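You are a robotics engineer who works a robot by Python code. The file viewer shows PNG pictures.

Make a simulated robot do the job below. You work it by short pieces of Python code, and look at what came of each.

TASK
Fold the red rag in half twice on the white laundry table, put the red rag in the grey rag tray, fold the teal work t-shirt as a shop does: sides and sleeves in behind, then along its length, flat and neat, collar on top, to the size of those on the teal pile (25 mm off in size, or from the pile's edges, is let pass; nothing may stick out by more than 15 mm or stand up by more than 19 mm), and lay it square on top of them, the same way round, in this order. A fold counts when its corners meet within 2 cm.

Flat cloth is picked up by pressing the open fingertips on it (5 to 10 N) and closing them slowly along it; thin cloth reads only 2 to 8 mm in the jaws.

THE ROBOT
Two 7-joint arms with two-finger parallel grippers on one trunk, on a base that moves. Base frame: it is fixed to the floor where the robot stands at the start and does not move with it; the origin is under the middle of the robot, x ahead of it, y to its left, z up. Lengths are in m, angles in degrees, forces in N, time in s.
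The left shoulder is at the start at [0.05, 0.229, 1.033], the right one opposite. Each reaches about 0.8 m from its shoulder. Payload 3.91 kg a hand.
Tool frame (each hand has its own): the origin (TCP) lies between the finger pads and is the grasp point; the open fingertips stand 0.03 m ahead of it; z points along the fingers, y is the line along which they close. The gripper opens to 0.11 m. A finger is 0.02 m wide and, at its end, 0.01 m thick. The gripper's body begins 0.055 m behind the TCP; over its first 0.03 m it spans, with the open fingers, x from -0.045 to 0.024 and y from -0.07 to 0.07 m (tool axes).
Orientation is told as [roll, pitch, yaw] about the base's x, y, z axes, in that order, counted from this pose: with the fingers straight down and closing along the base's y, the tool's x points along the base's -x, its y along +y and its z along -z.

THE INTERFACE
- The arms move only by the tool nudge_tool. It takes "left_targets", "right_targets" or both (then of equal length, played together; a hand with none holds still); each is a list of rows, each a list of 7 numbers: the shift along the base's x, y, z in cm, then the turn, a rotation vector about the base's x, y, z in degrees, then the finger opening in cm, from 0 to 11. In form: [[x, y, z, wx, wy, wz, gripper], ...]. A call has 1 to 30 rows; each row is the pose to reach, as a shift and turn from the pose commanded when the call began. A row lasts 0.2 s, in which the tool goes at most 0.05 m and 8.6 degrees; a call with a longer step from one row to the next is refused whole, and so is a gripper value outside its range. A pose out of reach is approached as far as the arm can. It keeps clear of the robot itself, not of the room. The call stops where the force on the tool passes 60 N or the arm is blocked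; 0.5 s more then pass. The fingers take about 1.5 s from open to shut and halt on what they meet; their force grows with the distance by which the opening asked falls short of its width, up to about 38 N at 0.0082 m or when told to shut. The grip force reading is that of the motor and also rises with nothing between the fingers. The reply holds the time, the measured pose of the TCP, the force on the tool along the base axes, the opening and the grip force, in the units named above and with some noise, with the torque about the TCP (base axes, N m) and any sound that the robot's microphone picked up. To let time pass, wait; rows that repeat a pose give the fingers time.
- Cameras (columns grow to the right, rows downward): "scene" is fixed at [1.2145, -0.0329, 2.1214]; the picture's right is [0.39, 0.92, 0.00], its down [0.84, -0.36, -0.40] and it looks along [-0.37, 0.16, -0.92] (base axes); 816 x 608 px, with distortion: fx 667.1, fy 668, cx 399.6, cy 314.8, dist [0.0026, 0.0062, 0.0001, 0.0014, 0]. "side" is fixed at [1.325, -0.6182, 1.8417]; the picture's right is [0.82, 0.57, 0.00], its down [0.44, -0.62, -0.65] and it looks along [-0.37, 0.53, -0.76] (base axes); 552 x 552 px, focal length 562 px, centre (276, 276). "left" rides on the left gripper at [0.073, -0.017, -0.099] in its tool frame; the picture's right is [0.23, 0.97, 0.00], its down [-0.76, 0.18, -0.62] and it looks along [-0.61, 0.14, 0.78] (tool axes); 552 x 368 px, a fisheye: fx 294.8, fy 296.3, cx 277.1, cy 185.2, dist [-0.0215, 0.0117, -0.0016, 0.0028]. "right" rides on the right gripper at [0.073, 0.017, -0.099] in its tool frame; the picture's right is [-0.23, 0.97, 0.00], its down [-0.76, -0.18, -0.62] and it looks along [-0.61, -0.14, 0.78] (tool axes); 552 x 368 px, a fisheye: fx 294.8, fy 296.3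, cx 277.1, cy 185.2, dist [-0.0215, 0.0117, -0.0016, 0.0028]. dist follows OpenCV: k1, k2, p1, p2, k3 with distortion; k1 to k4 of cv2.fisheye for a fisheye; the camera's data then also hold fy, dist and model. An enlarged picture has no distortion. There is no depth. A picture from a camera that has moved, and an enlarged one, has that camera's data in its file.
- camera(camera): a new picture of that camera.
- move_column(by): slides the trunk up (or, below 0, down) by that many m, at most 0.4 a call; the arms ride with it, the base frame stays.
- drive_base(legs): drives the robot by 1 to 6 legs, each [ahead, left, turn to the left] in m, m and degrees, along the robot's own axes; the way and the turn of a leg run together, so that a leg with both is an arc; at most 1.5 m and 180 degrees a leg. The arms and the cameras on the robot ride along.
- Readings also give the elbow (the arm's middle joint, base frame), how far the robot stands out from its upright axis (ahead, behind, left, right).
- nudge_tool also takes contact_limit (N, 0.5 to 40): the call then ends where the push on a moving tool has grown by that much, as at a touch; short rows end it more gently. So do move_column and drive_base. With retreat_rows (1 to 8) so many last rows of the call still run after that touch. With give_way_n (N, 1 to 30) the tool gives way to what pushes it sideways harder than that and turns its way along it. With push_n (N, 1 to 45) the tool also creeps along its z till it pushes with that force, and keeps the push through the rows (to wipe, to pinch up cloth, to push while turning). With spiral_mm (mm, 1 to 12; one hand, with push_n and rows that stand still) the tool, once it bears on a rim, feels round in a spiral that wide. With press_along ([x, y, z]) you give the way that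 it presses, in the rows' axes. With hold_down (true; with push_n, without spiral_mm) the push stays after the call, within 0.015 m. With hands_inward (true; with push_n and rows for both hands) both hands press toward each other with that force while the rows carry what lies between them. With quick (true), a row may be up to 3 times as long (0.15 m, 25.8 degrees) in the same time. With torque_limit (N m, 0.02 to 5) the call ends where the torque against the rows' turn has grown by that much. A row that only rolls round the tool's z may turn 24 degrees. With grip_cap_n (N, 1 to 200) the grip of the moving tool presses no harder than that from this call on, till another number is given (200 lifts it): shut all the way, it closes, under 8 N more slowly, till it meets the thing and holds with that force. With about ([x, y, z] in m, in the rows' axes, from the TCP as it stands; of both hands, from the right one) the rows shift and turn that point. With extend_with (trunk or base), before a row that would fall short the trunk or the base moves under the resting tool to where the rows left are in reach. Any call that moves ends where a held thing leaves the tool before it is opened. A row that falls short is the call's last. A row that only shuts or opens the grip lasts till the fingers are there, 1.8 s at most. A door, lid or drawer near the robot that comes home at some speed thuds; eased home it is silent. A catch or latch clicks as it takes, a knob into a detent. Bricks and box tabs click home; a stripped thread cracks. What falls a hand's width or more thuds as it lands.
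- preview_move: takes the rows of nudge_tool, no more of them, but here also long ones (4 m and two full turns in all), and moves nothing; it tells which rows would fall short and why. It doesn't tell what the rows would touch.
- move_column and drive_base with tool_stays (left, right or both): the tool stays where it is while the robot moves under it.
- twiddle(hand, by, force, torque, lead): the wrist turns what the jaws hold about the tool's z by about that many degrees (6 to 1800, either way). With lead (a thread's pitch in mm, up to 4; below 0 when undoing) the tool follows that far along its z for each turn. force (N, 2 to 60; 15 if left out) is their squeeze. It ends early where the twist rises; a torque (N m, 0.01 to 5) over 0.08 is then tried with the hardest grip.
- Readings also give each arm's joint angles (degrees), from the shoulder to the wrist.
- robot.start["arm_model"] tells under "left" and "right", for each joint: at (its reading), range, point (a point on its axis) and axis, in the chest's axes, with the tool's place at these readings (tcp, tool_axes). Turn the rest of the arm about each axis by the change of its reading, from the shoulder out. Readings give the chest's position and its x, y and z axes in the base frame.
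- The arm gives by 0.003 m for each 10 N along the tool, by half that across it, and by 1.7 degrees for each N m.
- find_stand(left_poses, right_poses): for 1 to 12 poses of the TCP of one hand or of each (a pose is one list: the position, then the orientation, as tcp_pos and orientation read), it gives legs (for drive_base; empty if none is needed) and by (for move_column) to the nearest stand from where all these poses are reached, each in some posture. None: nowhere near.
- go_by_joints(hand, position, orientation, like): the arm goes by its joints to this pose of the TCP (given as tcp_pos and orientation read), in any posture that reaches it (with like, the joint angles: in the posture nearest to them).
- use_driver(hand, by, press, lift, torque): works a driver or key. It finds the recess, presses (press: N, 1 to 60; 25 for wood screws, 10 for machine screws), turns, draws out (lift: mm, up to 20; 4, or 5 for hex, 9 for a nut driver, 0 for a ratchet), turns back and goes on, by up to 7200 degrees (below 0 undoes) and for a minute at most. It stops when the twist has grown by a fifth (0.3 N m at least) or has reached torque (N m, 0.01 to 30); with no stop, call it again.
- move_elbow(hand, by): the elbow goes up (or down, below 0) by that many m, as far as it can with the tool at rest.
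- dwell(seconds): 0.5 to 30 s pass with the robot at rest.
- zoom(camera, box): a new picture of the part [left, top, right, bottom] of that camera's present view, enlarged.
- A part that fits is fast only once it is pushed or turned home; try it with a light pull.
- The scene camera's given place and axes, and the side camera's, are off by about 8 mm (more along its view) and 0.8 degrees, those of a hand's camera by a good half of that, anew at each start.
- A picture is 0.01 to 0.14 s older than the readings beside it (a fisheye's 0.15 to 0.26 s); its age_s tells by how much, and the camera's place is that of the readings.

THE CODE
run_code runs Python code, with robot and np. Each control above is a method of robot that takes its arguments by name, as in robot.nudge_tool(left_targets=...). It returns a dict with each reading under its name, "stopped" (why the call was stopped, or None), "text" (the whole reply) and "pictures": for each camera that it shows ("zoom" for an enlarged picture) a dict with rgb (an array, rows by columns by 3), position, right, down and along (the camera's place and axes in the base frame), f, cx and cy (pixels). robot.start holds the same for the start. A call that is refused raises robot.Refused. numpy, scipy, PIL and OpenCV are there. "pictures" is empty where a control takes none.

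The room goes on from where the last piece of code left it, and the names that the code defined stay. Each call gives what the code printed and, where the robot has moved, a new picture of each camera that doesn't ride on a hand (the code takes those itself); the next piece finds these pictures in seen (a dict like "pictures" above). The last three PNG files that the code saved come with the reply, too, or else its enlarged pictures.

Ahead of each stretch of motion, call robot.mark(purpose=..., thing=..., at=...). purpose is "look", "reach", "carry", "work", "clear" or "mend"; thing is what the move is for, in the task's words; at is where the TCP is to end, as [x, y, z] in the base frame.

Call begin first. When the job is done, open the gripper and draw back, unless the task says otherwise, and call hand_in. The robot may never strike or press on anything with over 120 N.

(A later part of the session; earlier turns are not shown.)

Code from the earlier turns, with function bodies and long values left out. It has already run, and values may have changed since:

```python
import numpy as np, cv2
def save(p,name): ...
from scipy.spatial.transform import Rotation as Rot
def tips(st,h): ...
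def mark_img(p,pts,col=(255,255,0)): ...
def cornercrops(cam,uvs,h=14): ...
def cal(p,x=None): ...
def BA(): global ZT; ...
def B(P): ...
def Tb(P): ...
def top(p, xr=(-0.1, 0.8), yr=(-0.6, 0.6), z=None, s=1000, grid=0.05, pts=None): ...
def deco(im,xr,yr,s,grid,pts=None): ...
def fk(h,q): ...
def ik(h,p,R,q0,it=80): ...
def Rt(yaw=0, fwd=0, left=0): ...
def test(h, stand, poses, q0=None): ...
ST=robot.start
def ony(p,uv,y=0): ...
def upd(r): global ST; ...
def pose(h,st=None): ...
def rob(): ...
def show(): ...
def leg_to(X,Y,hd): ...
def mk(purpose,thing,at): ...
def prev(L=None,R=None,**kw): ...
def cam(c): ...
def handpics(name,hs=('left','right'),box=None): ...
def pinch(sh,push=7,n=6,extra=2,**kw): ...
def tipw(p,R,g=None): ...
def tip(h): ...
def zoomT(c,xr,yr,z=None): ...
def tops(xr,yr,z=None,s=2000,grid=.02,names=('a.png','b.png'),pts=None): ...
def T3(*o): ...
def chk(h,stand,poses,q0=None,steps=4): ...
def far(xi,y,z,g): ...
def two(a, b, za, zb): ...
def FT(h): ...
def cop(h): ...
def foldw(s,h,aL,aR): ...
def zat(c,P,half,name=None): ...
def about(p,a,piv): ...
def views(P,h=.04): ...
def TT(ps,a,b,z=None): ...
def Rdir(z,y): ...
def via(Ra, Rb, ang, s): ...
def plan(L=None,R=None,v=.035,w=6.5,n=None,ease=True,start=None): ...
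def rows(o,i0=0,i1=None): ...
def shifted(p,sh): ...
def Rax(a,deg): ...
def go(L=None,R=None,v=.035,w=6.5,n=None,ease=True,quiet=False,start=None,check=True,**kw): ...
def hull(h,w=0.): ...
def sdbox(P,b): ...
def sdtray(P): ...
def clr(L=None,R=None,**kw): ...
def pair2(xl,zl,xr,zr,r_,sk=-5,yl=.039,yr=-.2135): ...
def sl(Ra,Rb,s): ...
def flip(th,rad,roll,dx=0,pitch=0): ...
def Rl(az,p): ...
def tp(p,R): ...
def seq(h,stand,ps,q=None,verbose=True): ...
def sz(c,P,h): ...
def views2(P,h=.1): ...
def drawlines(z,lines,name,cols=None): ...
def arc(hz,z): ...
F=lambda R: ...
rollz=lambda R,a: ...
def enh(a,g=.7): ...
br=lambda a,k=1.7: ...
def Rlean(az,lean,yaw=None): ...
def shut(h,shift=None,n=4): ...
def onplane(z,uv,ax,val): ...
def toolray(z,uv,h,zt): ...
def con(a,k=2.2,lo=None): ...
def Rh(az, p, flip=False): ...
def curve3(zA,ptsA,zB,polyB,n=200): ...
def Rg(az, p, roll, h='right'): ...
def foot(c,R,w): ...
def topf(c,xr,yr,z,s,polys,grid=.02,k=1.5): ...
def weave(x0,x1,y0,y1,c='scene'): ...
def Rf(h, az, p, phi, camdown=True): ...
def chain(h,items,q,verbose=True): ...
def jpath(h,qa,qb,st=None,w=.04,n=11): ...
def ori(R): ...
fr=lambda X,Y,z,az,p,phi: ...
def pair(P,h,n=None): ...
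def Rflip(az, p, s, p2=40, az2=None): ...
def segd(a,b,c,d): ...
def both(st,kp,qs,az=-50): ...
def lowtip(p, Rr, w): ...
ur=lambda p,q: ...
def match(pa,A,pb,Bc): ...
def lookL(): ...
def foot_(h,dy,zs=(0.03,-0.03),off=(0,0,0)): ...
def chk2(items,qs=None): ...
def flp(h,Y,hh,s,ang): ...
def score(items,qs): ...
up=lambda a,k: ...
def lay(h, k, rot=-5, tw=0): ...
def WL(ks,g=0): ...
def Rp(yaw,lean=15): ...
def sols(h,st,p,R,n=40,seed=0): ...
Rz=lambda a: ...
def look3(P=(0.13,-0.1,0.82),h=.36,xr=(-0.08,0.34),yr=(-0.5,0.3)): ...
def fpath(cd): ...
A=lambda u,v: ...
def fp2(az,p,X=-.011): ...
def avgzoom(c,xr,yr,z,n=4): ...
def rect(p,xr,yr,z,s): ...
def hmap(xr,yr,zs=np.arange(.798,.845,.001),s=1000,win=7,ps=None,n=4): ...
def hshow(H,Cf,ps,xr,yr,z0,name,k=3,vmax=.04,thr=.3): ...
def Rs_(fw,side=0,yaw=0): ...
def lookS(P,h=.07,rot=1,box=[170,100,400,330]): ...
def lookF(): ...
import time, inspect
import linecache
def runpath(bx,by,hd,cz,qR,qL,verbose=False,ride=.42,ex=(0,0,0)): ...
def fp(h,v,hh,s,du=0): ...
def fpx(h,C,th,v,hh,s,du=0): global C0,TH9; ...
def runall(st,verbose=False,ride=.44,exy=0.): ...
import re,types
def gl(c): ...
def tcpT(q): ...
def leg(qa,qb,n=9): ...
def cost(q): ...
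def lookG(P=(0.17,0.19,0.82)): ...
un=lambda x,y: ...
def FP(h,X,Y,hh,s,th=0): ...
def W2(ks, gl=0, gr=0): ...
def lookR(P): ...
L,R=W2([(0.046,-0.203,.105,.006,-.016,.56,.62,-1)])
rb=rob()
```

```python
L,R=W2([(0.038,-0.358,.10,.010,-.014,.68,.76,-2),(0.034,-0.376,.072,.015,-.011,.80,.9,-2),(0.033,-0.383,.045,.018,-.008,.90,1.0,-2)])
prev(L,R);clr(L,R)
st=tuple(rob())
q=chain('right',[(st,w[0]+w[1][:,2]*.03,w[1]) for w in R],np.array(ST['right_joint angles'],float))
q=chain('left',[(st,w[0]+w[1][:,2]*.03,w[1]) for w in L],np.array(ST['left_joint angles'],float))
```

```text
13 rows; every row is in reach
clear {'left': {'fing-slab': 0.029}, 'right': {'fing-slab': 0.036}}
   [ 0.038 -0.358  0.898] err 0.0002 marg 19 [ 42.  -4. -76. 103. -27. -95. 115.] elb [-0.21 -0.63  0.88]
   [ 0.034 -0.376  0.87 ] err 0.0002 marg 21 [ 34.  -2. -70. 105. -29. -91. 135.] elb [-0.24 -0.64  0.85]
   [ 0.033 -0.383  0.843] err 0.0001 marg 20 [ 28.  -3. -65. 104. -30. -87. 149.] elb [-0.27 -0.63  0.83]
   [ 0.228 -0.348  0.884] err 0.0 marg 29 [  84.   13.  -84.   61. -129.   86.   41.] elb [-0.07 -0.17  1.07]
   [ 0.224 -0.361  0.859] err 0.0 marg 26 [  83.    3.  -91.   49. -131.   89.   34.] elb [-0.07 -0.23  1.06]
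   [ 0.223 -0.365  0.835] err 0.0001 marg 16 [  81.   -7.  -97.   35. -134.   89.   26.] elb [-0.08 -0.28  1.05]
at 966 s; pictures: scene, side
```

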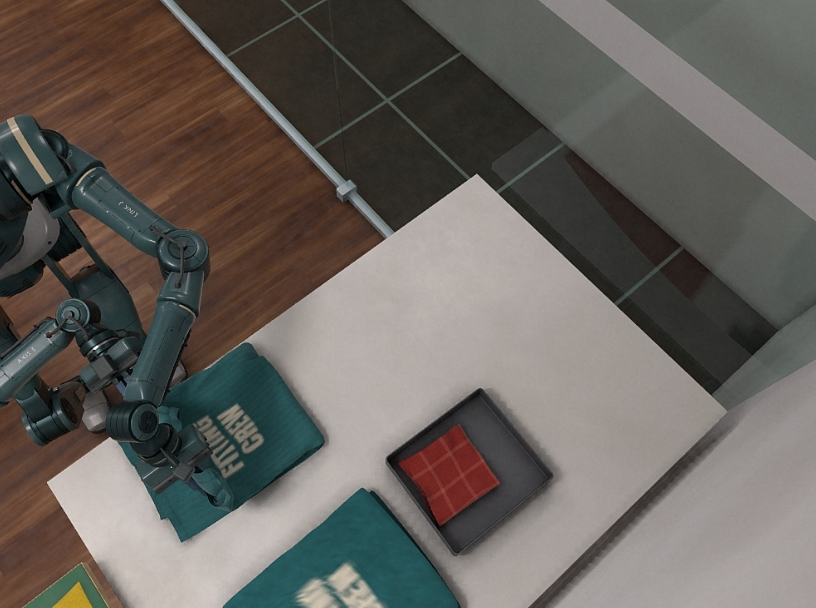

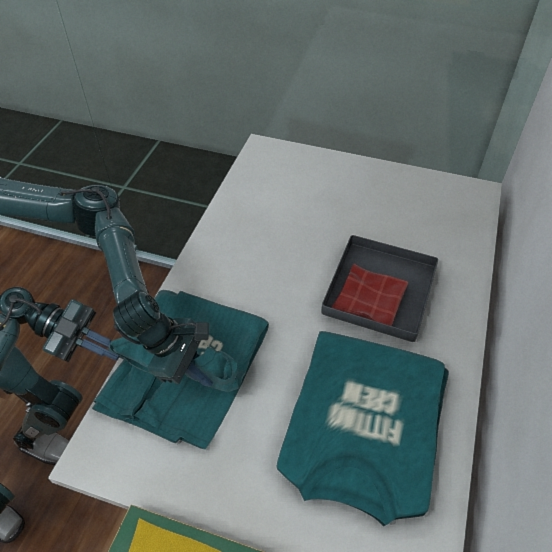

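```python
mk('work','teal work t-shirt',(0.12,-0.38,0.86))
r=go(L,R,v=.014,w=6)
z1,z2,cr,cl=lookR((0.14,-0.3,0.83));print(tip('left'),tip('right'))
save(np.hstack([br(np.rot90(cr['rgb'],1),2),br(np.rot90(cl['rgb'],-1),1.6)]),'c.png')
```

```text
t 969.5 stopped None robot [-0.448 -0.42  -5.25   1.102]
  left [ 0.2101 -0.3811  0.8572] z [ 0.43  0.55 -0.72] y [-0.28 -0.68 -0.68] w 0.0056 F [ 0.2 -0.5  0.1] gf 4.4 elb [-0.08 -0.28  1.05] [  81   -5  -97   37 -134   90   27]
  right [ 0.0065 -0.3816  0.8574] z [ 0.88 -0.03 -0.47] y [ 0.47 -0.01  0.88] w 0.0046 F [ 0.3 -0.5 -0.5] gf 38.1 elb [-0.27 -0.63  0.83] [ 28  -4 -65 103 -31 -87 149]
[ 0.2229 -0.3647  0.8356] [ 0.033  -0.3825  0.8434]
at 970 s; pictures: scene, side, a.png, b.png, c.png
```

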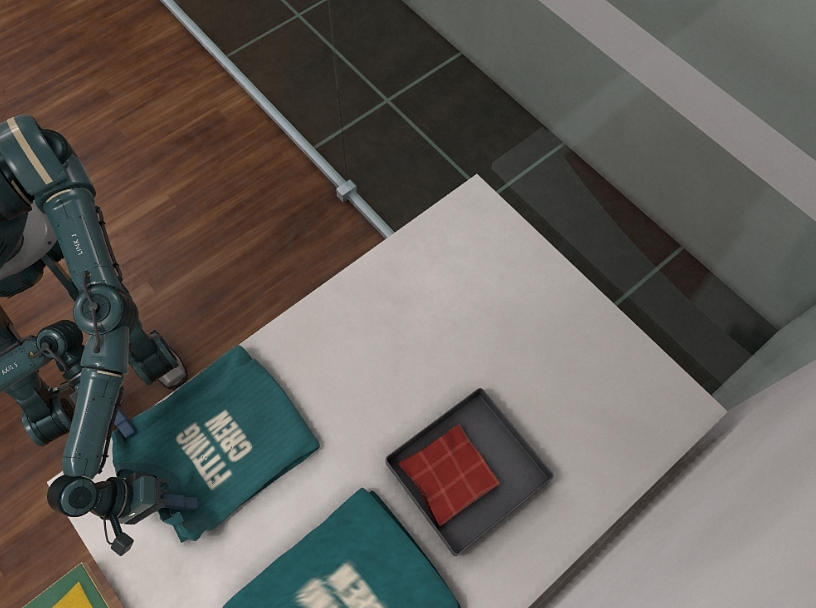

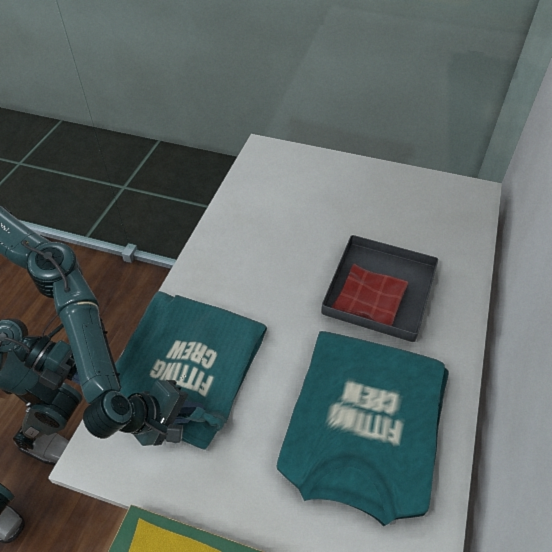

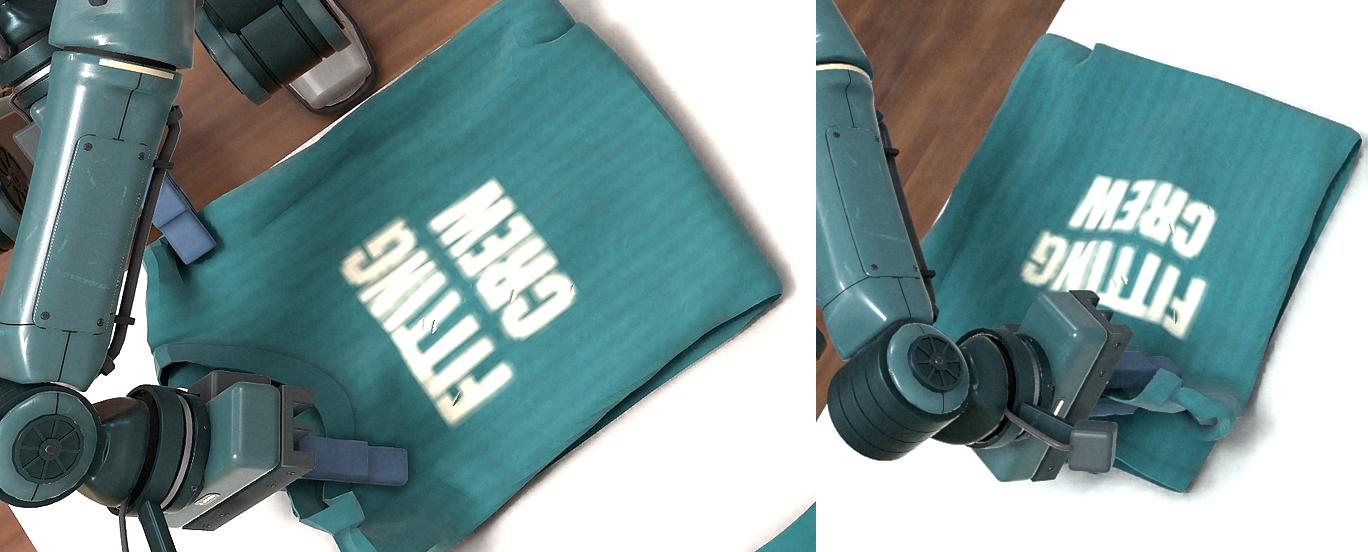

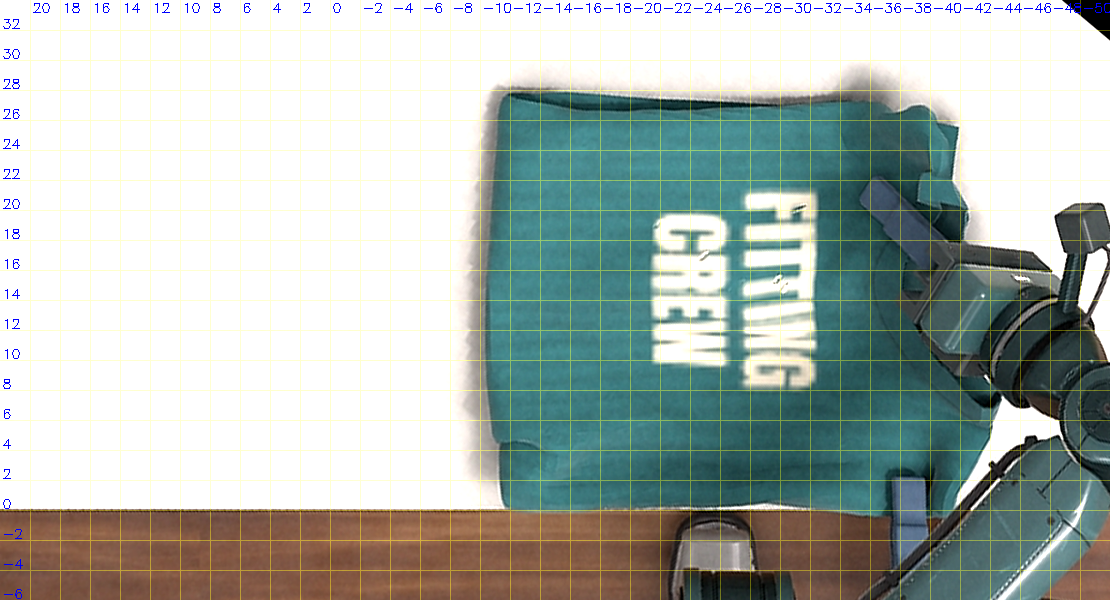

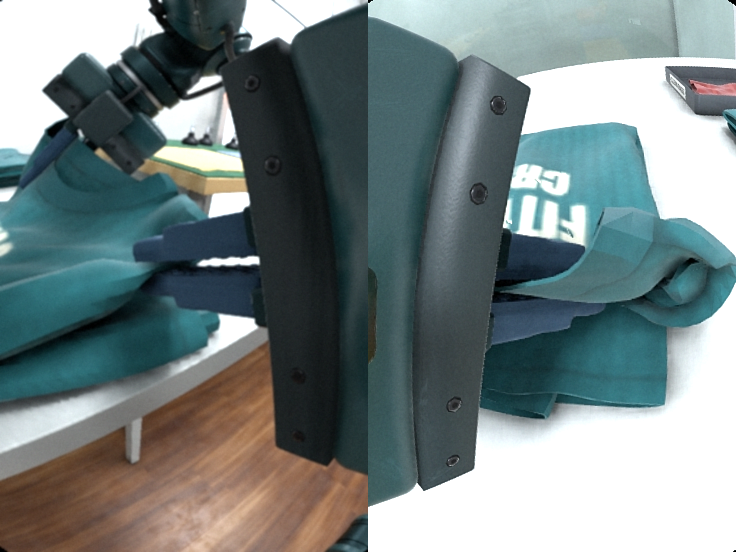

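```python
xr,yr=(-0.02,0.3),(-0.46,-0.06)
H,Cf,ps=hmap(xr,yr,zs=np.arange(.798,.875,.001),win=5)
try: hshow(H,Cf,ps,xr,yr,ZT,'a.png',vmax=.06,k=3)
except Exception as e: print(e)
a,b=pair((0.23,-0.39,0.84),.07,'b.png')
za=sz('scene',(0.14,-0.14,0.83),.14);zb=sz('side',(0.14,-0.14,0.83),.14);save(np.hstack([br(za['rgb'][:552],1.8),br(zb['rgb'],1.8)]),'c.png')
```

```text
at 970 s; pictures: a.png, b.png, c.png
```

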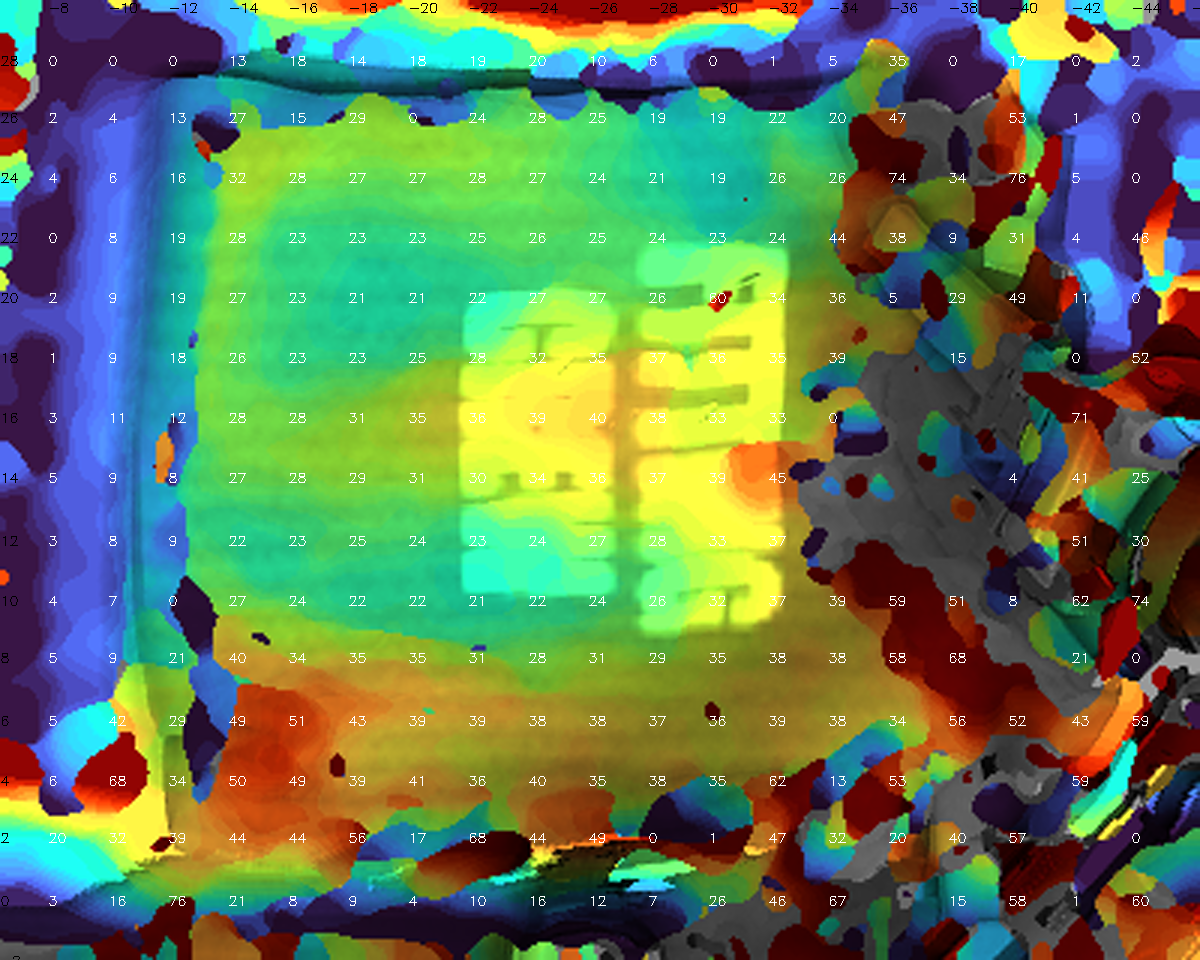

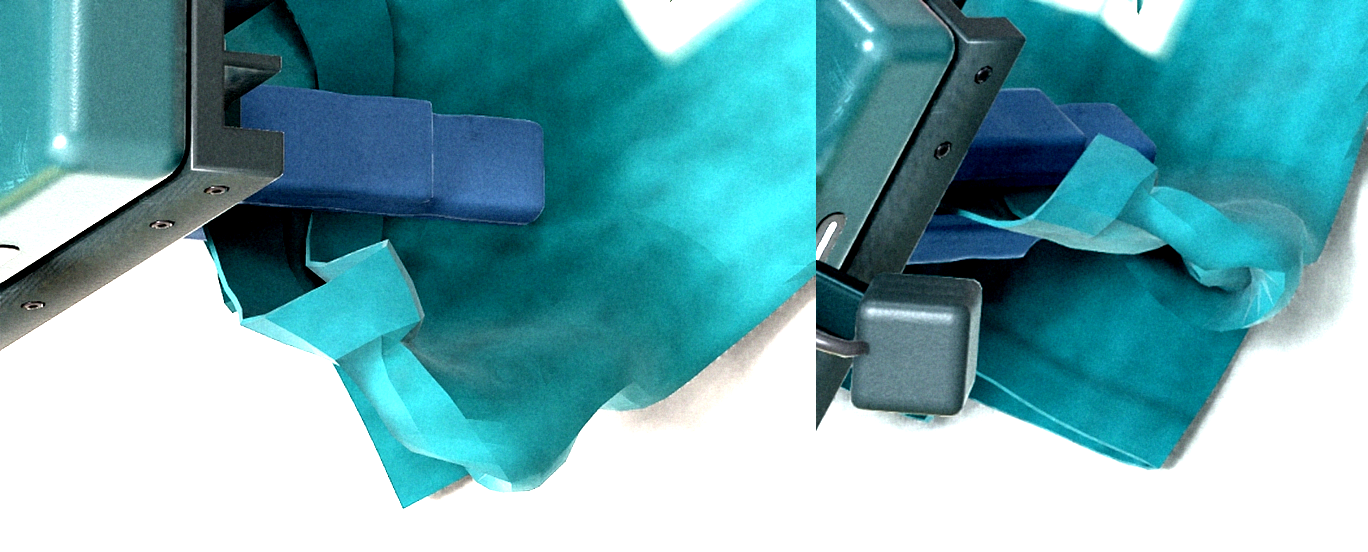

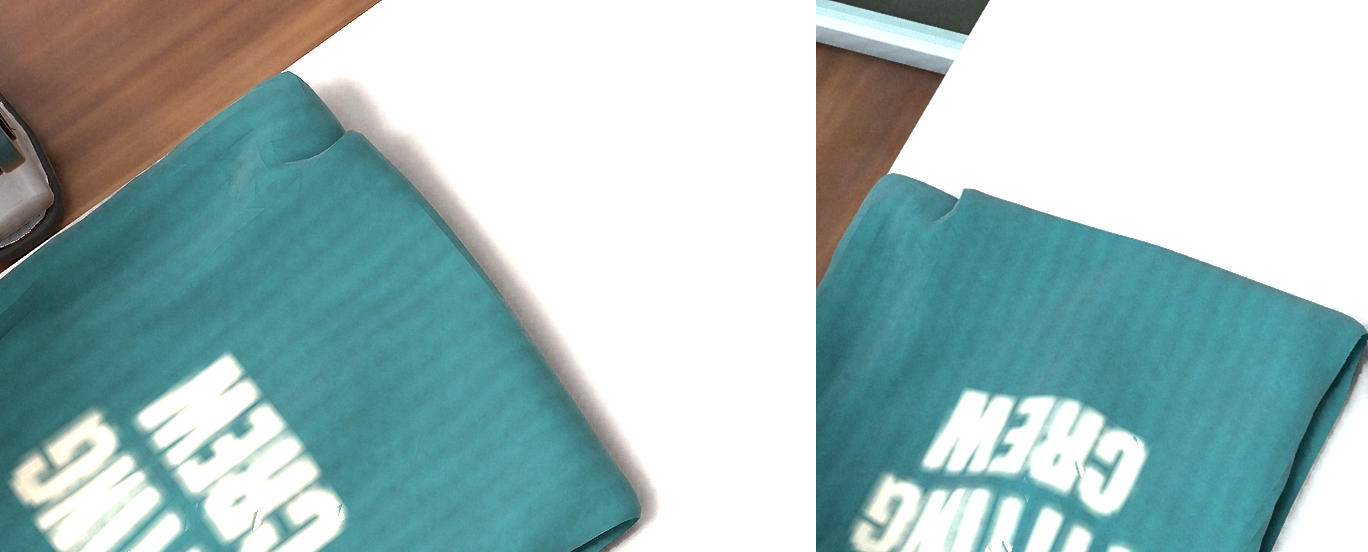

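```python
def Rv(az,p,side):
    # closing axis in the upright plane; camera on the 'L'eft or 'R'ight of the pointing direction
    A=Rl(az,p);l=np.array([-np.sin(np.radians(az)),np.cos(np.radians(az)),0])
    return A if (A[:,0]@l>0)==(side=='L') else rollz(A,180)
tl=tip('left');Rl0=pose('left')[1];tr=tip('right');Rr0=pose('right')[1]
RLa=Rv(48,42,'R');RLb=Rv(40,38,'R')
print(Rl0.round(2),RLa.round(2))
L=[tipw(tl+[0,-.003,-.006],Rl0,0),tipw(tl+[.002,-.001,.001],sl(Rl0,RLa,.5),.022),tipw(tl+[-.008,-.035,-.002],RLa,.022),tipw(tl+[-.022,-.078,-.008],RLb,.022),tipw(tl+[-.03,-.095,.012],RLb,.025)]
prev(L);clr(L)
q=chain('left',[(st,w[0]+w[1][:,2]*.03,w[1]) for w in L],np.array(ST['left_joint angles'],float))
print(fk('left',q)[2][5])
```

```text
[[ 0.86 -0.28  0.43]
 [-0.49 -0.68  0.55]
 [ 0.14 -0.68 -0.72]] [[ 0.74 -0.45  0.5 ]
 [-0.67 -0.5   0.55]
 [ 0.   -0.74 -0.67]]
7 rows; every row is in reach
clear {'left': {'body-slab': 0.028, 'fing-slab': 0.014}}
   [ 0.223 -0.368  0.83 ] err 0.0001 marg 15 [  80.   -8.  -97.   34. -134.   88.   26.] elb [-0.09 -0.28  1.05]
   [ 0.225 -0.366  0.837] err 0.0001 marg 17 [  81.   -6.  -99.   38. -135.   89.   21.] elb [-0.08 -0.28  1.05]
   [ 0.215 -0.4    0.834] err 0.0003 marg 12 [  80.  -11. -100.   34. -136.   89.   16.] elb [-0.09 -0.3   1.05]
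   [ 0.201 -0.443  0.828] err 0.0002 marg 9 [  79.  -14. -103.   39. -140.   88.   17.] elb [-0.1  -0.31  1.04]
   [ 0.193 -0.46   0.848] err 0.0001 marg 7 [  80.  -16. -101.   39. -141.   91.   16.] elb [-0.1  -0.32  1.05]
[ 0.52   -0.1048 -0.1188]
at 970 s; pictures: scene, side
```

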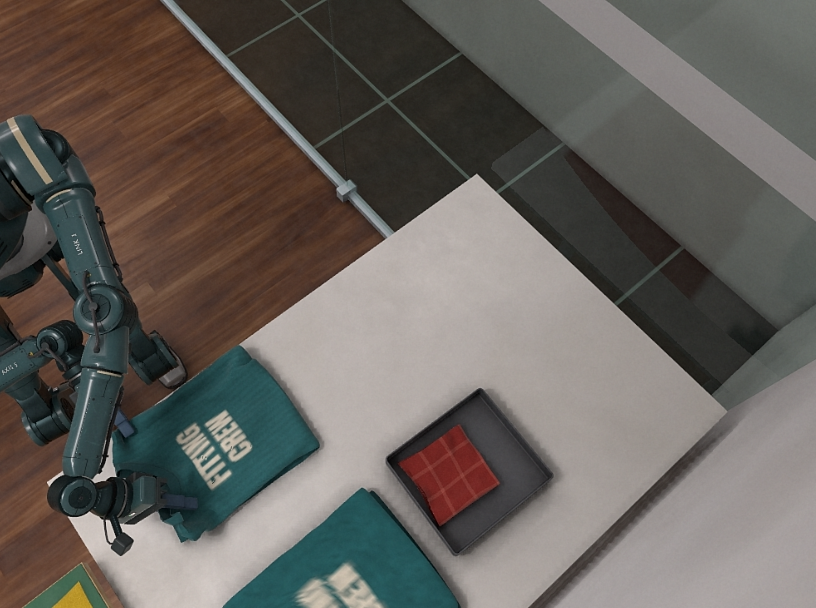

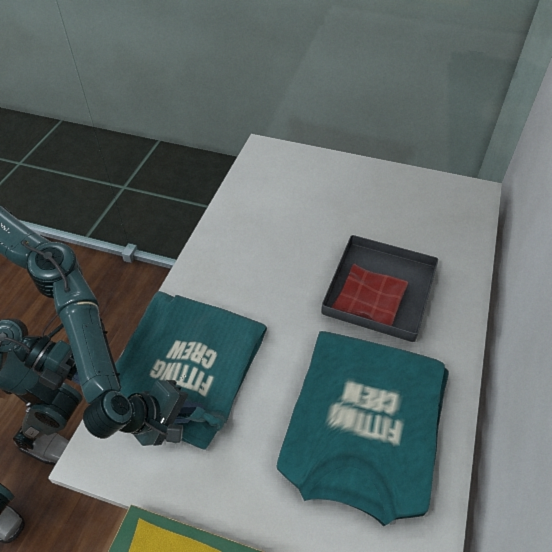

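```python
mk('clear','teal work t-shirt',(0.17,-0.47,0.86))
r=go(L[:2],n=4,quiet=True)
r=go(L[2:],v=.012)
def lookP(P=(0.15,-0.36,0.83),h=.15):
    z1=sz('side',P,h);z2=sz('scene',P,h)
    save(np.hstack([br(z2['rgb'][:552],1.8),br(z1['rgb'],1.8)]),'a.png')
    zz=zoomT('scene',(-0.06,0.32),(-0.5,-0.06),.82);save(br(top(zz,(-0.06,0.32),(-0.5,-0.06),0.822,2000,.02),1.6),'b.png');return z1,z2
z1,z2=lookP()
cr=cam('right');cl=cam('left');save(np.hstack([br(np.rot90(cr['rgb'],1),2),br(np.rot90(cl['rgb'],-1),1.6)]),'c.png')
```

```text
t 973.6 stopped None robot [-0.448 -0.42  -5.25   1.102]
  left [ 0.1752 -0.4743  0.8661] z [ 0.6   0.5  -0.62] y [-0.48 -0.39 -0.78] w 0.0254 F [-0.1 -0.4  0.1] gf 0.1 elb [-0.1  -0.32  1.05] [  81  -14 -103   41 -138   90   17]
  right [ 0.0066 -0.3817  0.8575] z [ 0.88 -0.03 -0.47] y [ 0.47 -0.01  0.88] w 0.0046 F [ 0.1 -0.8 -0.4] gf 38.1 elb [-0.27 -0.63  0.83] [ 28  -4 -65 103 -31 -87 149]
at 974 s; pictures: scene, side, a.png, b.png, c.png
```

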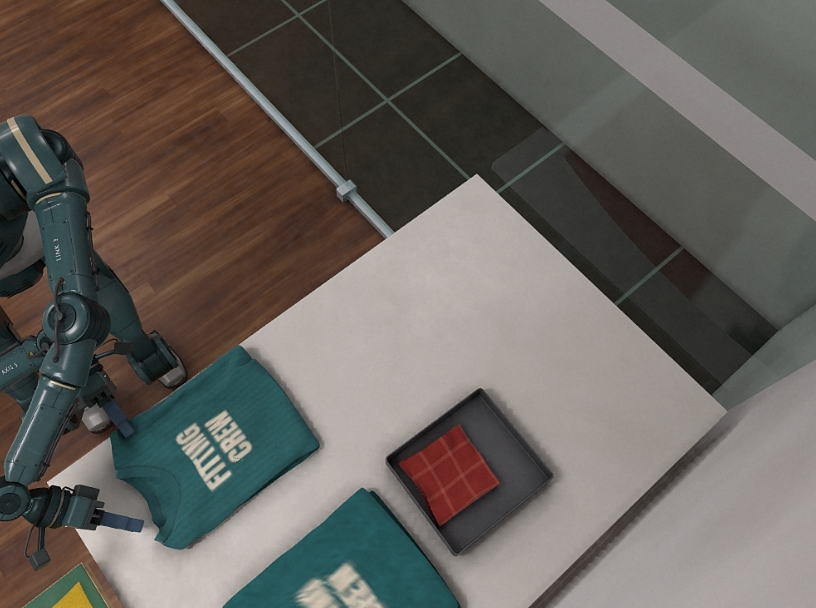

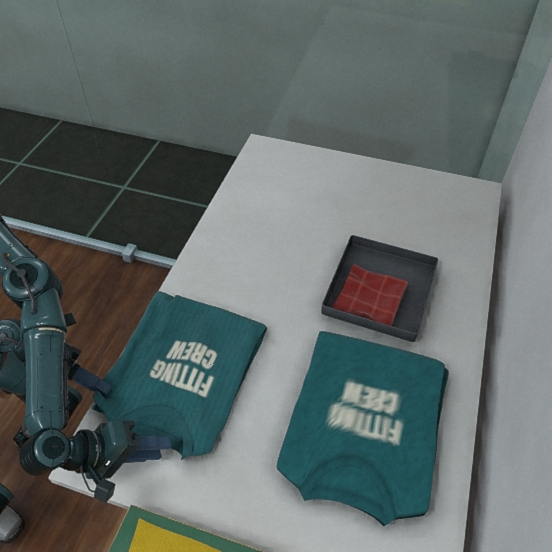

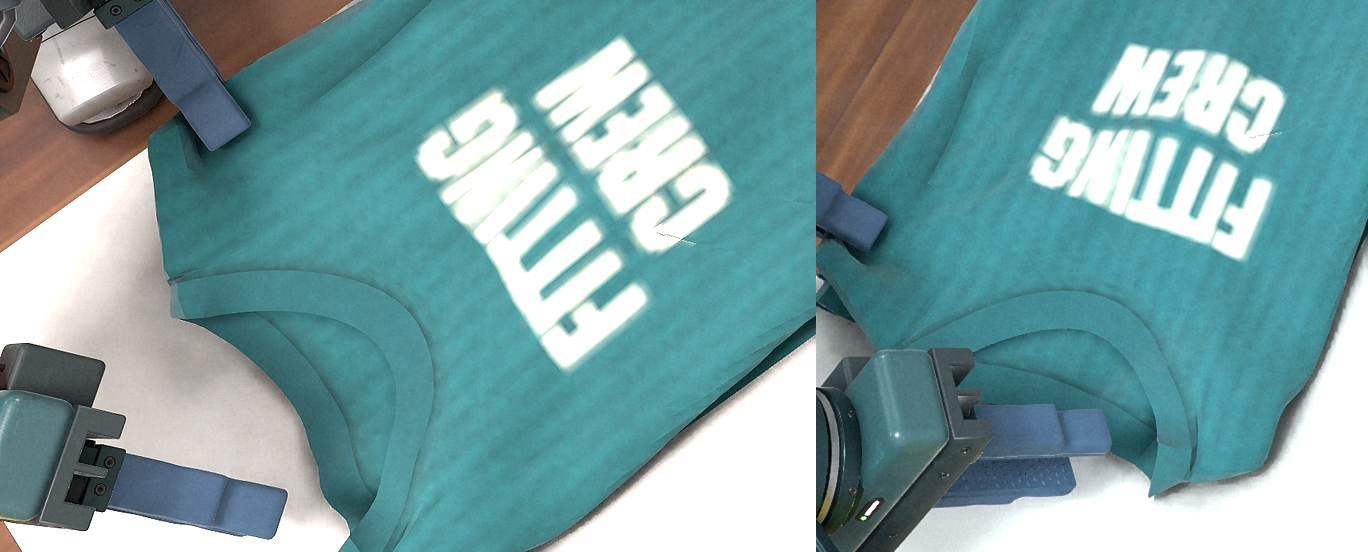

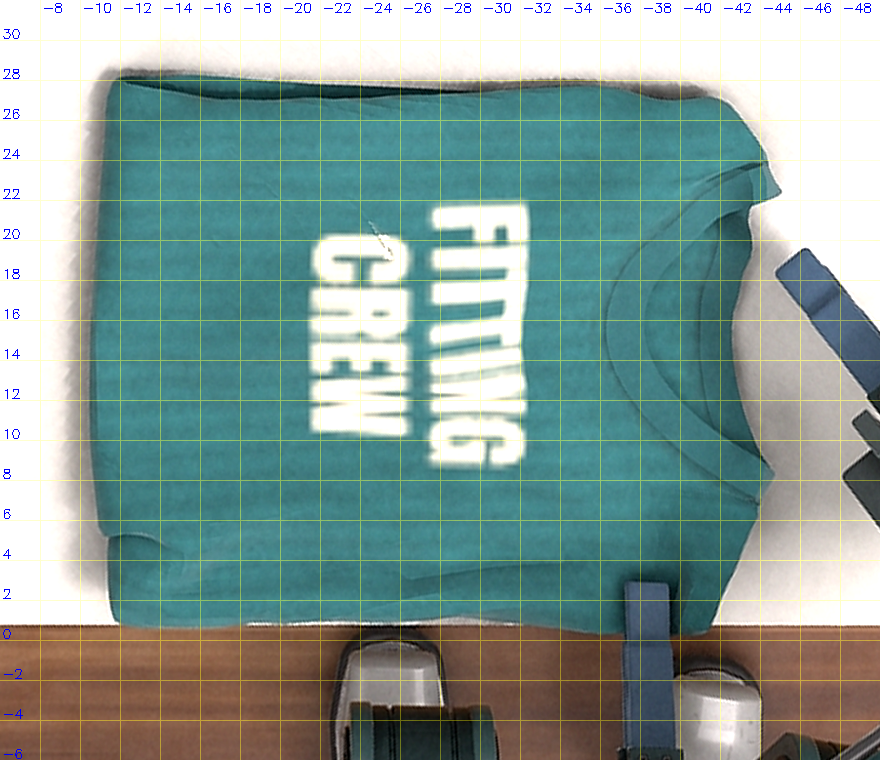

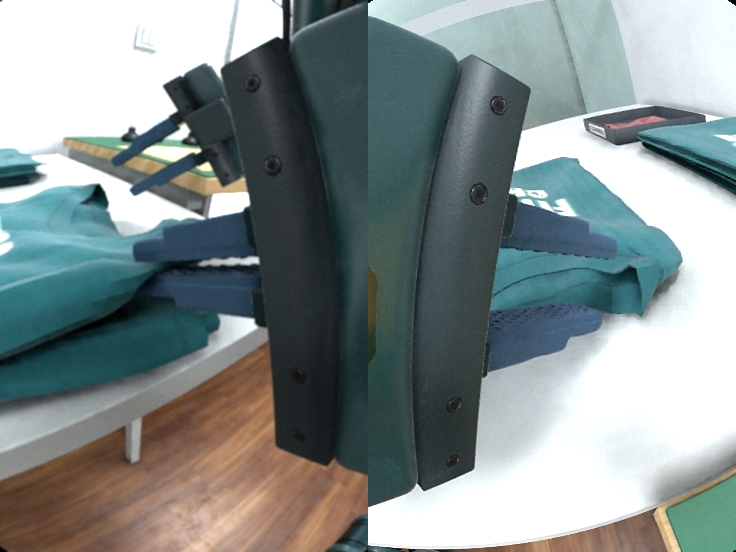

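```python
ks=sorted([k for k in linecache.cache if k.startswith('code')],key=lambda s:int(s[4:]))
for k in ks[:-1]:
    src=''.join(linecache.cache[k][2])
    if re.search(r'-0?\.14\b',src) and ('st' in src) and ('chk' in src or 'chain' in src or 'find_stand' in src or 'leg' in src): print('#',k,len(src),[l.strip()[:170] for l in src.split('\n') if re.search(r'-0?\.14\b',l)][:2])
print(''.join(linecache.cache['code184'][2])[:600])
def PO(p,R): P,_=tp(p,R);return [float(v) for v in B(P)]+ori(R)
for az in (30,40,50):
    lp=[PO((0.637,-0.125,.85),Rv(-az,30,'L'))];rp=[PO((0.637,-0.385,.85),Rv(az,30,'R'))]
    try:
        r_=robot.find_stand(left_poses=lp,right_poses=rp);print(az,r_['text'][:300])
    except Exception as e: print(e)
print(rob())
```

```text
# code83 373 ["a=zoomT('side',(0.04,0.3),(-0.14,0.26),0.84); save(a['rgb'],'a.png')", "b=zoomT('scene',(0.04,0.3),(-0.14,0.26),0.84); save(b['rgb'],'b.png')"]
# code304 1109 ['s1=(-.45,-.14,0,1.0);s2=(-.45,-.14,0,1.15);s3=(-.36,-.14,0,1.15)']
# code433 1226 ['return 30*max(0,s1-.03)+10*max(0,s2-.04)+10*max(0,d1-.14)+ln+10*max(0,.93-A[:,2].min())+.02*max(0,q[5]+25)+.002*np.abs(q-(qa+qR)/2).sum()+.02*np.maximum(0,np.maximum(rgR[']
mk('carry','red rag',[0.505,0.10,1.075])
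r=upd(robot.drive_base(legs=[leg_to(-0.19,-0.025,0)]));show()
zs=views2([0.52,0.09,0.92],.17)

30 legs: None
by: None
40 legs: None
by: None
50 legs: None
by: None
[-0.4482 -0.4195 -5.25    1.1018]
at 974 s; pictures: scene, side
```

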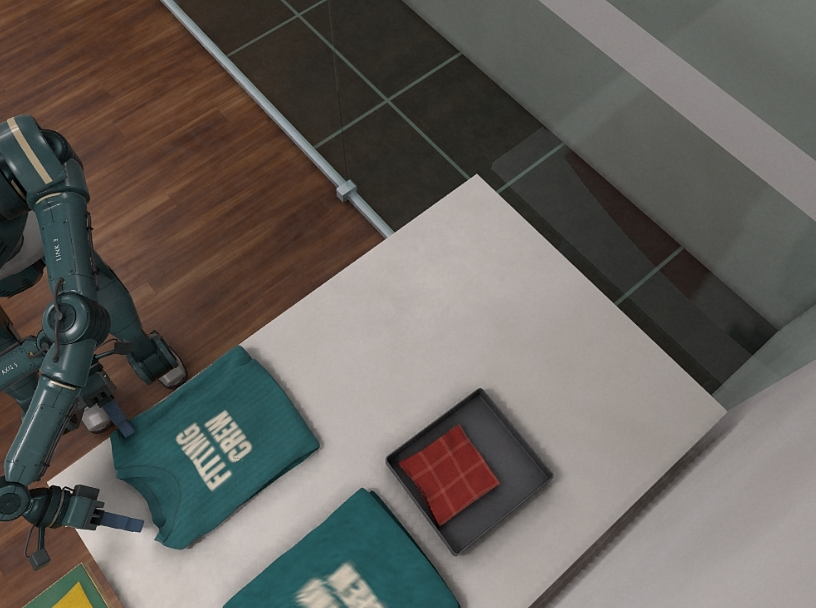

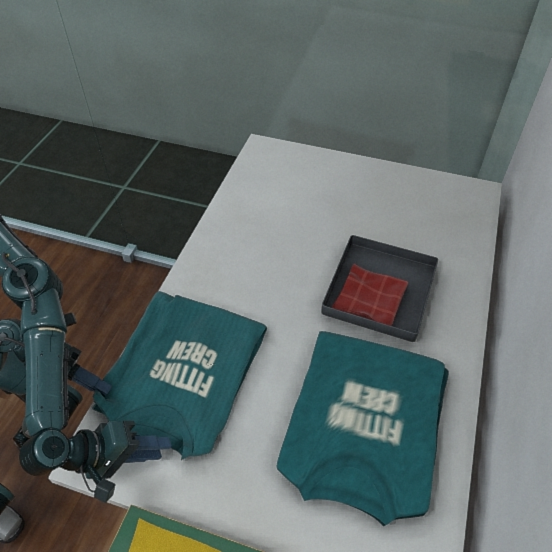

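```python
def stand_of(r_):
    lg=r_.get('legs');by=r_.get('by')
    if lg is None: return None
    x,y,hd=rob()[:3]
    for a,l,t in lg:
        an=np.radians(t);V=np.eye(2) if abs(an)<1e-4 else np.array([[np.sin(an),-(1-np.cos(an))],[1-np.cos(an),np.sin(an)]])/an
        d=Rot.from_euler('z',hd,degrees=True).apply(np.r_[V@[a,l],0]);x+=d[0];y+=d[1];hd+=t
    return np.round([x,y,hd,rob()[3]+(by or 0)],3)
for X in (0.45,0.5,0.55,0.58,0.61,0.635):
  for az,p in ((35,30),(20,25)):
    lp=[PO((X,-0.125,.85),Rv(-az,p,'L'))];rp=[PO((X,-0.385,.85),Rv(az,p,'R'))]
    t0=time.time();r_=robot.find_stand(left_poses=lp,right_poses=rp);print(X,az,p,stand_of(r_),round(time.time()-t0,1))
```

```text
0.45 35 30 [-0.204 -0.216 -5.25   1.102] 0.3
0.45 20 25 [-0.149 -0.447 -5.25   1.102] 0.4
0.5 35 30 [-0.204 -0.216 -5.25   1.002] 0.4
0.5 20 25 [-0.204 -0.216 -5.25   1.002] 0.3
0.55 35 30 [-0.143 -0.372 -5.25   1.002] 0.3
0.55 20 25 [-0.204 -0.216 -5.25   1.002] 0.3
0.58 35 30 [-0.143 -0.372 -5.25   1.002] 0.3
0.58 20 25 [-0.143 -0.372 -5.25   1.002] 0.3
0.61 35 30 None 0.6
0.61 20 25 [-0.143 -0.372 -5.25   1.002] 0.3
0.635 35 30 None 0.3
0.635 20 25 None 0.3
at 974 s; pictures: scene, side
```

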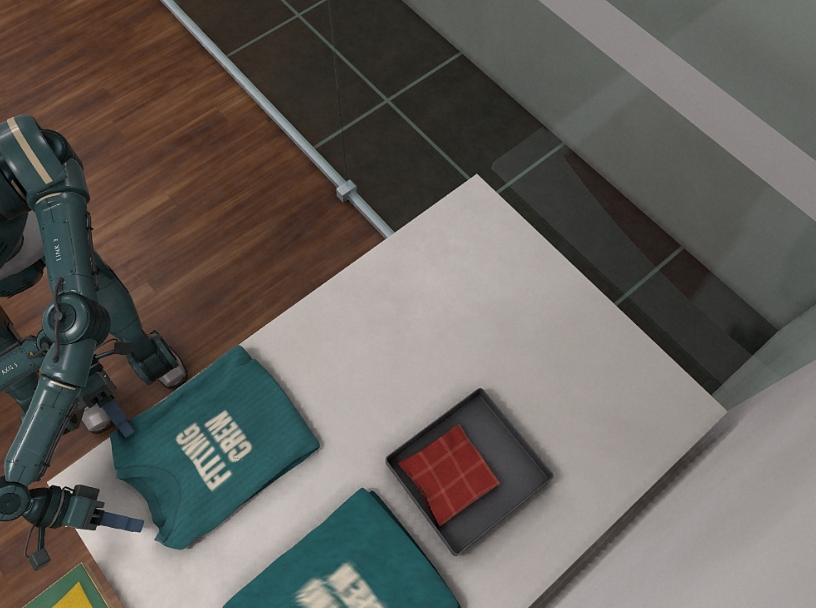

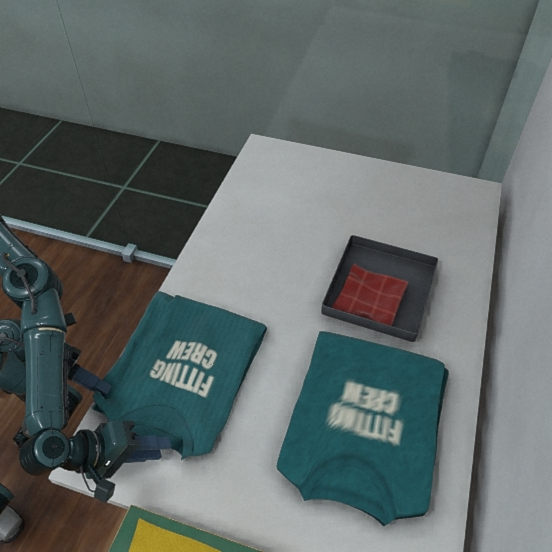

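```python
seen_=set()
for X in (0.6,0.64,0.68,0.72):
  for Y in (-0.45,-0.3,-0.1,0.1):
    for h in ('left','right'):
        r_=robot.find_stand(**{h+'_poses':[PO((X,Y,.85),Rv(0,25,'L' if h=='left' else 'R'))]});s_=stand_of(r_)
        if s_ is not None: seen_.add(tuple(s_))
print(sorted(seen_,key=lambda s:-s[0])[:10])
for bx,cz in ((-.14,1.0),(-.15,1.0),(-.16,.97)):
  for az,p in ((45,28),(35,28),(25,28)):
    stf=(bx,-.255,0,cz);o=[]
    for h,Y,sg,sd,q0 in (('left',-.13,-1,'L',[70,10,-70,40,-90,40,60]),('right',-.38,1,'R',[70,10,-70,40,90,40,-60])):
        e,m,q,el=chk(h,stf,[tp((0.637,Y,.85),Rv(sg*az,p,sd))],q0=q0,steps=6);o.append((round(e,3),round(m),q.round().astype(int).tolist()))
    print(stf,az,o)
```

```text
[(np.float64(-0.028), np.float64(-0.759), np.float64(-20.25), np.float64(1.002)), (np.float64(-0.028), np.float64(-0.759), np.float64(-5.25), np.float64(1.102)), (np.float64(-0.028), np.float64(-0.759), np.float64(-5.25), np.float64(1.002)), (np.float64(-0.028), np.float64(-0.759), np.float64(-20.25), np.float64(1.102)), (np.float64(-0.102), np.float64(-0.753), np.float64(-5.25), np.float64(1.102)), (np.float64(-0.102), np.float64(-0.753), np.float64(-5.25), np.float64(1.002)), (np.float64(-0.143), np.float64(-0.372), np.float64(-5.25), np.float64(1.002)), (np.float64(-0.149), np.float64(-0.447), np.float64(-5.25), np.float64(1.002)), (np.float64(-0.156), np.float64(-0.522), np.float64(84.75), np.float64(0.902)), (np.float64(-0.162), np.float64(0.232), np.float64(9.75), np.float64(1.002))]
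(-0.14, -0.255, 0, 1.0) 45 [(np.float64(0.0), 34, [76, 18, -57, 36, -79, 45, 41]), (np.float64(0.0), 9, [99, 15, -138, 36, 20, 34, 10])]
(-0.14, -0.255, 0, 1.0) 35 [(np.float64(0.0), 46, [76, 23, -66, 50, -93, 35, 68]), (np.float64(0.0), 6, [104, 17, -141, 50, 24, 17, 13])]
(-0.14, -0.255, 0, 1.0) 25 [(np.float64(0.0), 48, [78, 25, -74, 58, -115, 31, 101]), (np.float64(0.0), 7, [106, 17, -140, 58, 148, -3, -108])]
(-0.15, -0.255, 0, 1.0) 45 [(np.float64(0.0), 26, [78, 14, -56, 28, -77, 47, 36]), (np.float64(0.0), 9, [96, 12, -138, 27, 18, 38, 13])]
(-0.15, -0.255, 0, 1.0) 35 [(np.float64(0.0), 43, [76, 21, -65, 45, -90, 35, 64]), (np.float64(0.0), 6, [102, 15, -141, 45, 21, 19, 16])]
(-0.15, -0.255, 0, 1.0) 25 [(np.float64(0.0), 46, [78, 23, -74, 53, -111, 31, 97]), (np.float64(0.0), 12, [103, 17, -135, 53, 142, -6, -105])]
(-0.16, -0.255, 0, 0.97) 45 [(np.float64(0.0), 12, [84, 9, -54, 14, -75, 51, 30]), (np.float64(0.0), 9, [93, 8, -138, 14, 15, 46, 19])]
(-0.16, -0.255, 0, 0.97) 35 [(np.float64(0.0), 37, [80, 18, -64, 39, -89, 39, 61]), (np.float64(0.0), 6, [103, 13, -141, 39, 14, 24, 24])]
(-0.16, -0.255, 0, 0.97) 25 [(np.float64(0.0), 44, [82, 21, -73, 49, -107, 33, 92]), (np.float64(0.0), 16, [104, 16, -131, 49, 137, -11, -103])]
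at 974 s; pictures: scene, side
```

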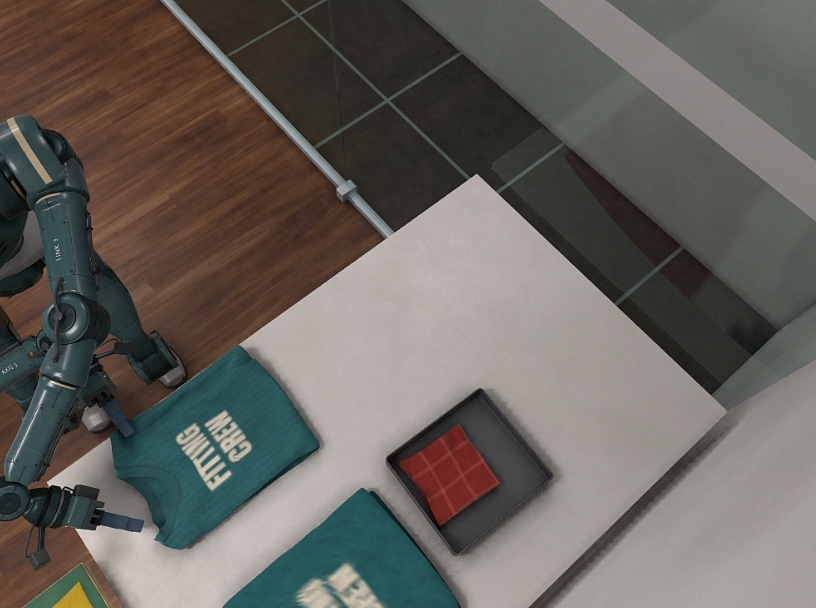

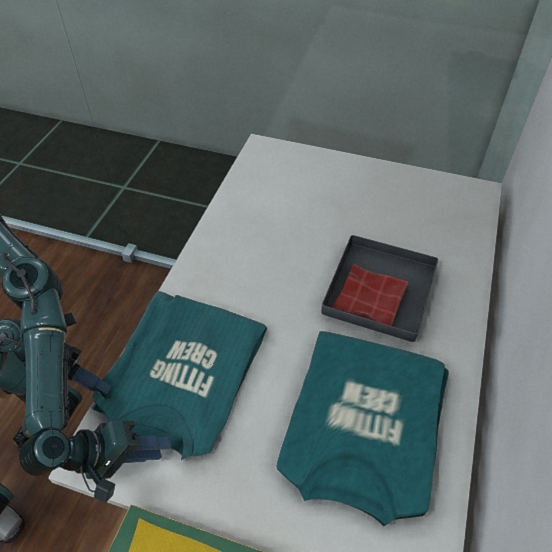

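```python
stA=tuple(rob());stB=(*stA[:3],1.0)
RUl=Rt(180)
print('left');qL=chain('left',[(stA,(0.17,-0.42,.90),sl(pose('left')[1],RUl,.4)),(stA,(0.14,-0.26,.955),RUl),(stB,(0.14,-0.26,.85),RUl),(stB,(0.114,-0.26,.81),RUl),
  (stB,(0.06,-0.30,.89),sl(RUl,Rv(-25,28,'L'),.5)),(stB,(-0.05,-0.36,.83),Rv(-25,28,'L')),(stB,(0.0,-0.385,.812),Rv(-25,28,'L')),(stB,(0.05,-0.36,.94),Rv(-25,28,'L')),(stB,(-0.04,-0.36,.85),Rv(-25,28,'L')),(stB,(0.1,-0.1,.89),Rv(-40,28,'L')),(stB,(0.225,-0.13,.83),Rv(-45,28,'L'))],np.array(ST['left_joint angles'],float))
print('right')
for m,q,el in sols('right',stB,(0.13,-0.45,.85),Rv(50,28,'R'),n=40)[:8]: print(round(m),q.round(),el.round(2))
qR=chain('right',[(stA,(-0.03,-0.385,.84),pose('right')[1])]+[(stA,np.array((-0.03,-0.40,.86))*(1-s)+np.array((0.05,-0.5,.97))*s,sl(pose('right')[1],Rt(-0,35),s)) for s in (.33,.66,1)],np.array(ST['right_joint angles'],float))
qR=chain('right',[(stB,np.array((0.05,-0.5,.87))*(1-s)+np.array((0.13,-0.46,.85))*s,sl(Rt(0,35),Rv(50,28,'R'),s)) for s in (0,.33,.66,1)],qR)
```

```text
left
   [ 0.17 -0.42  0.9 ] err 0.0 marg 16 [  89.   -3.  -91.   51. -120.   99.   28.] elb [-0.07 -0.26  1.09]
   [ 0.14  -0.26   0.955] err 0.0 marg 11 [ 90.  31. -75.  69. -96. 104.  42.] elb [-0.09 -0.08  1.11]
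   [ 0.14 -0.26  0.85] err 0.0 marg 11 [ 89.  31. -75.  69. -96. 104.  42.] elb [-0.09 -0.08  1.  ]
   [ 0.114 -0.26   0.81 ] err 0.0001 marg 13 [ 83.  35. -73.  79. -99. 102.  47.] elb [-0.1  -0.06  0.97]
   [ 0.06 -0.3   0.89] err 0.0 marg 28 [  70.   51.  -51.  115. -103.   87.   93.] elb [-0.16  0.01  0.94]
   [-0.05 -0.36  0.83] err 0.0591 marg 3 [  71.   48.  -86.  141. -161.   81.  168.] elb [-0.15 -0.    0.93]
   [ 0.    -0.385  0.812] err 0.0202 marg 3 [  73.   47.  -89.  140. -161.   75.  169.] elb [-0.14 -0.    0.94]
   [ 0.05 -0.36  0.94] err 0.0002 marg 3 [ 106.   53.  -97.  136. -139.   64.  169.] elb [-0.16  0.02  1.05]
   [-0.04 -0.36  0.85] err 0.0551 marg 3 [  74.   48.  -86.  141. -159.   80.  169.] elb [-0.14 -0.    0.94]
   [ 0.1  -0.1   0.89] err 0.0001 marg 3 [ 144.   92. -144.  107.  -61.   34.   54.] elb [-0.34  0.11  0.99]
   [ 0.225 -0.13   0.83 ] err 0.0001 marg 3 [ 114.   56. -144.   74.   14.   31.   -6.] elb [-0.18  0.04  1.06]
right
46 [ 52.  24. -46.  98.  59. -54. -94.] [-0.2  -0.79  0.83]
46 [ 52.  24. -46.  98.  59. -54. -94.] [-0.2  -0.79  0.83]
46 [ 57.  28. -54.  98.  62. -49. -90.] [-0.19 -0.81  0.86]
46 [ 76.  35. -80.  98.  68. -32. -78.] [-0.18 -0.84  0.94]
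46 [ 73.  35. -76.  98.  68. -34. -80.] [-0.18 -0.84  0.93]
46 [ 59.  30. -57.  98.  63. -46. -88.] [-0.19 -0.81  0.87]
46 [ 82.  36. -87.  98.  69. -28. -74.] [-0.17 -0.84  0.96]
44 [  53.   25.  -47.   98. -120.   53.   87.] [-0.19 -0.79  0.84]
   [-0.03  -0.385  0.84 ] err 0.0002 marg 22 [ 21.  -1. -71. 113. -37. -93. 149.] elb [-0.3  -0.64  0.82]
   [-0.004 -0.433  0.896] err 0.0 marg 14 [  33.    6.  -60.  124.  -10. -101.  113.] elb [-0.24 -0.68  0.85]
   [ 0.023 -0.466  0.933] err 0.0 marg 7 [  49.   11.  -54.  121.   16. -108.   87.] elb [-0.18 -0.72  0.91]
   [ 0.05 -0.5   0.97] err 0.0 marg 6 [  69.   17.  -57.  111.   41. -109.   64.] elb [-0.14 -0.75  1.  ]
   [ 0.05 -0.5   0.87] err 0.0 marg 6 [  69.   17.  -58.  111.   42. -109.   64.] elb [-0.14 -0.75  0.9 ]
   [ 0.076 -0.487  0.863] err 0.0 marg 18 [ 49.  14. -46. 117.  18. -97.   9.] elb [-0.19 -0.73  0.81]
   [ 0.103 -0.474  0.857] err 0.0 marg 30 [ 51.  27. -51. 114.  31. -66. -28.] elb [-0.2  -0.8   0.83]
   [ 0.13 -0.46  0.85] err 0.0001 marg 46 [ 63.  33. -63.  98.  66. -42. -87.] elb [-0.19 -0.83  0.89]
at 974 s; pictures: none, as the robot has not moved
```

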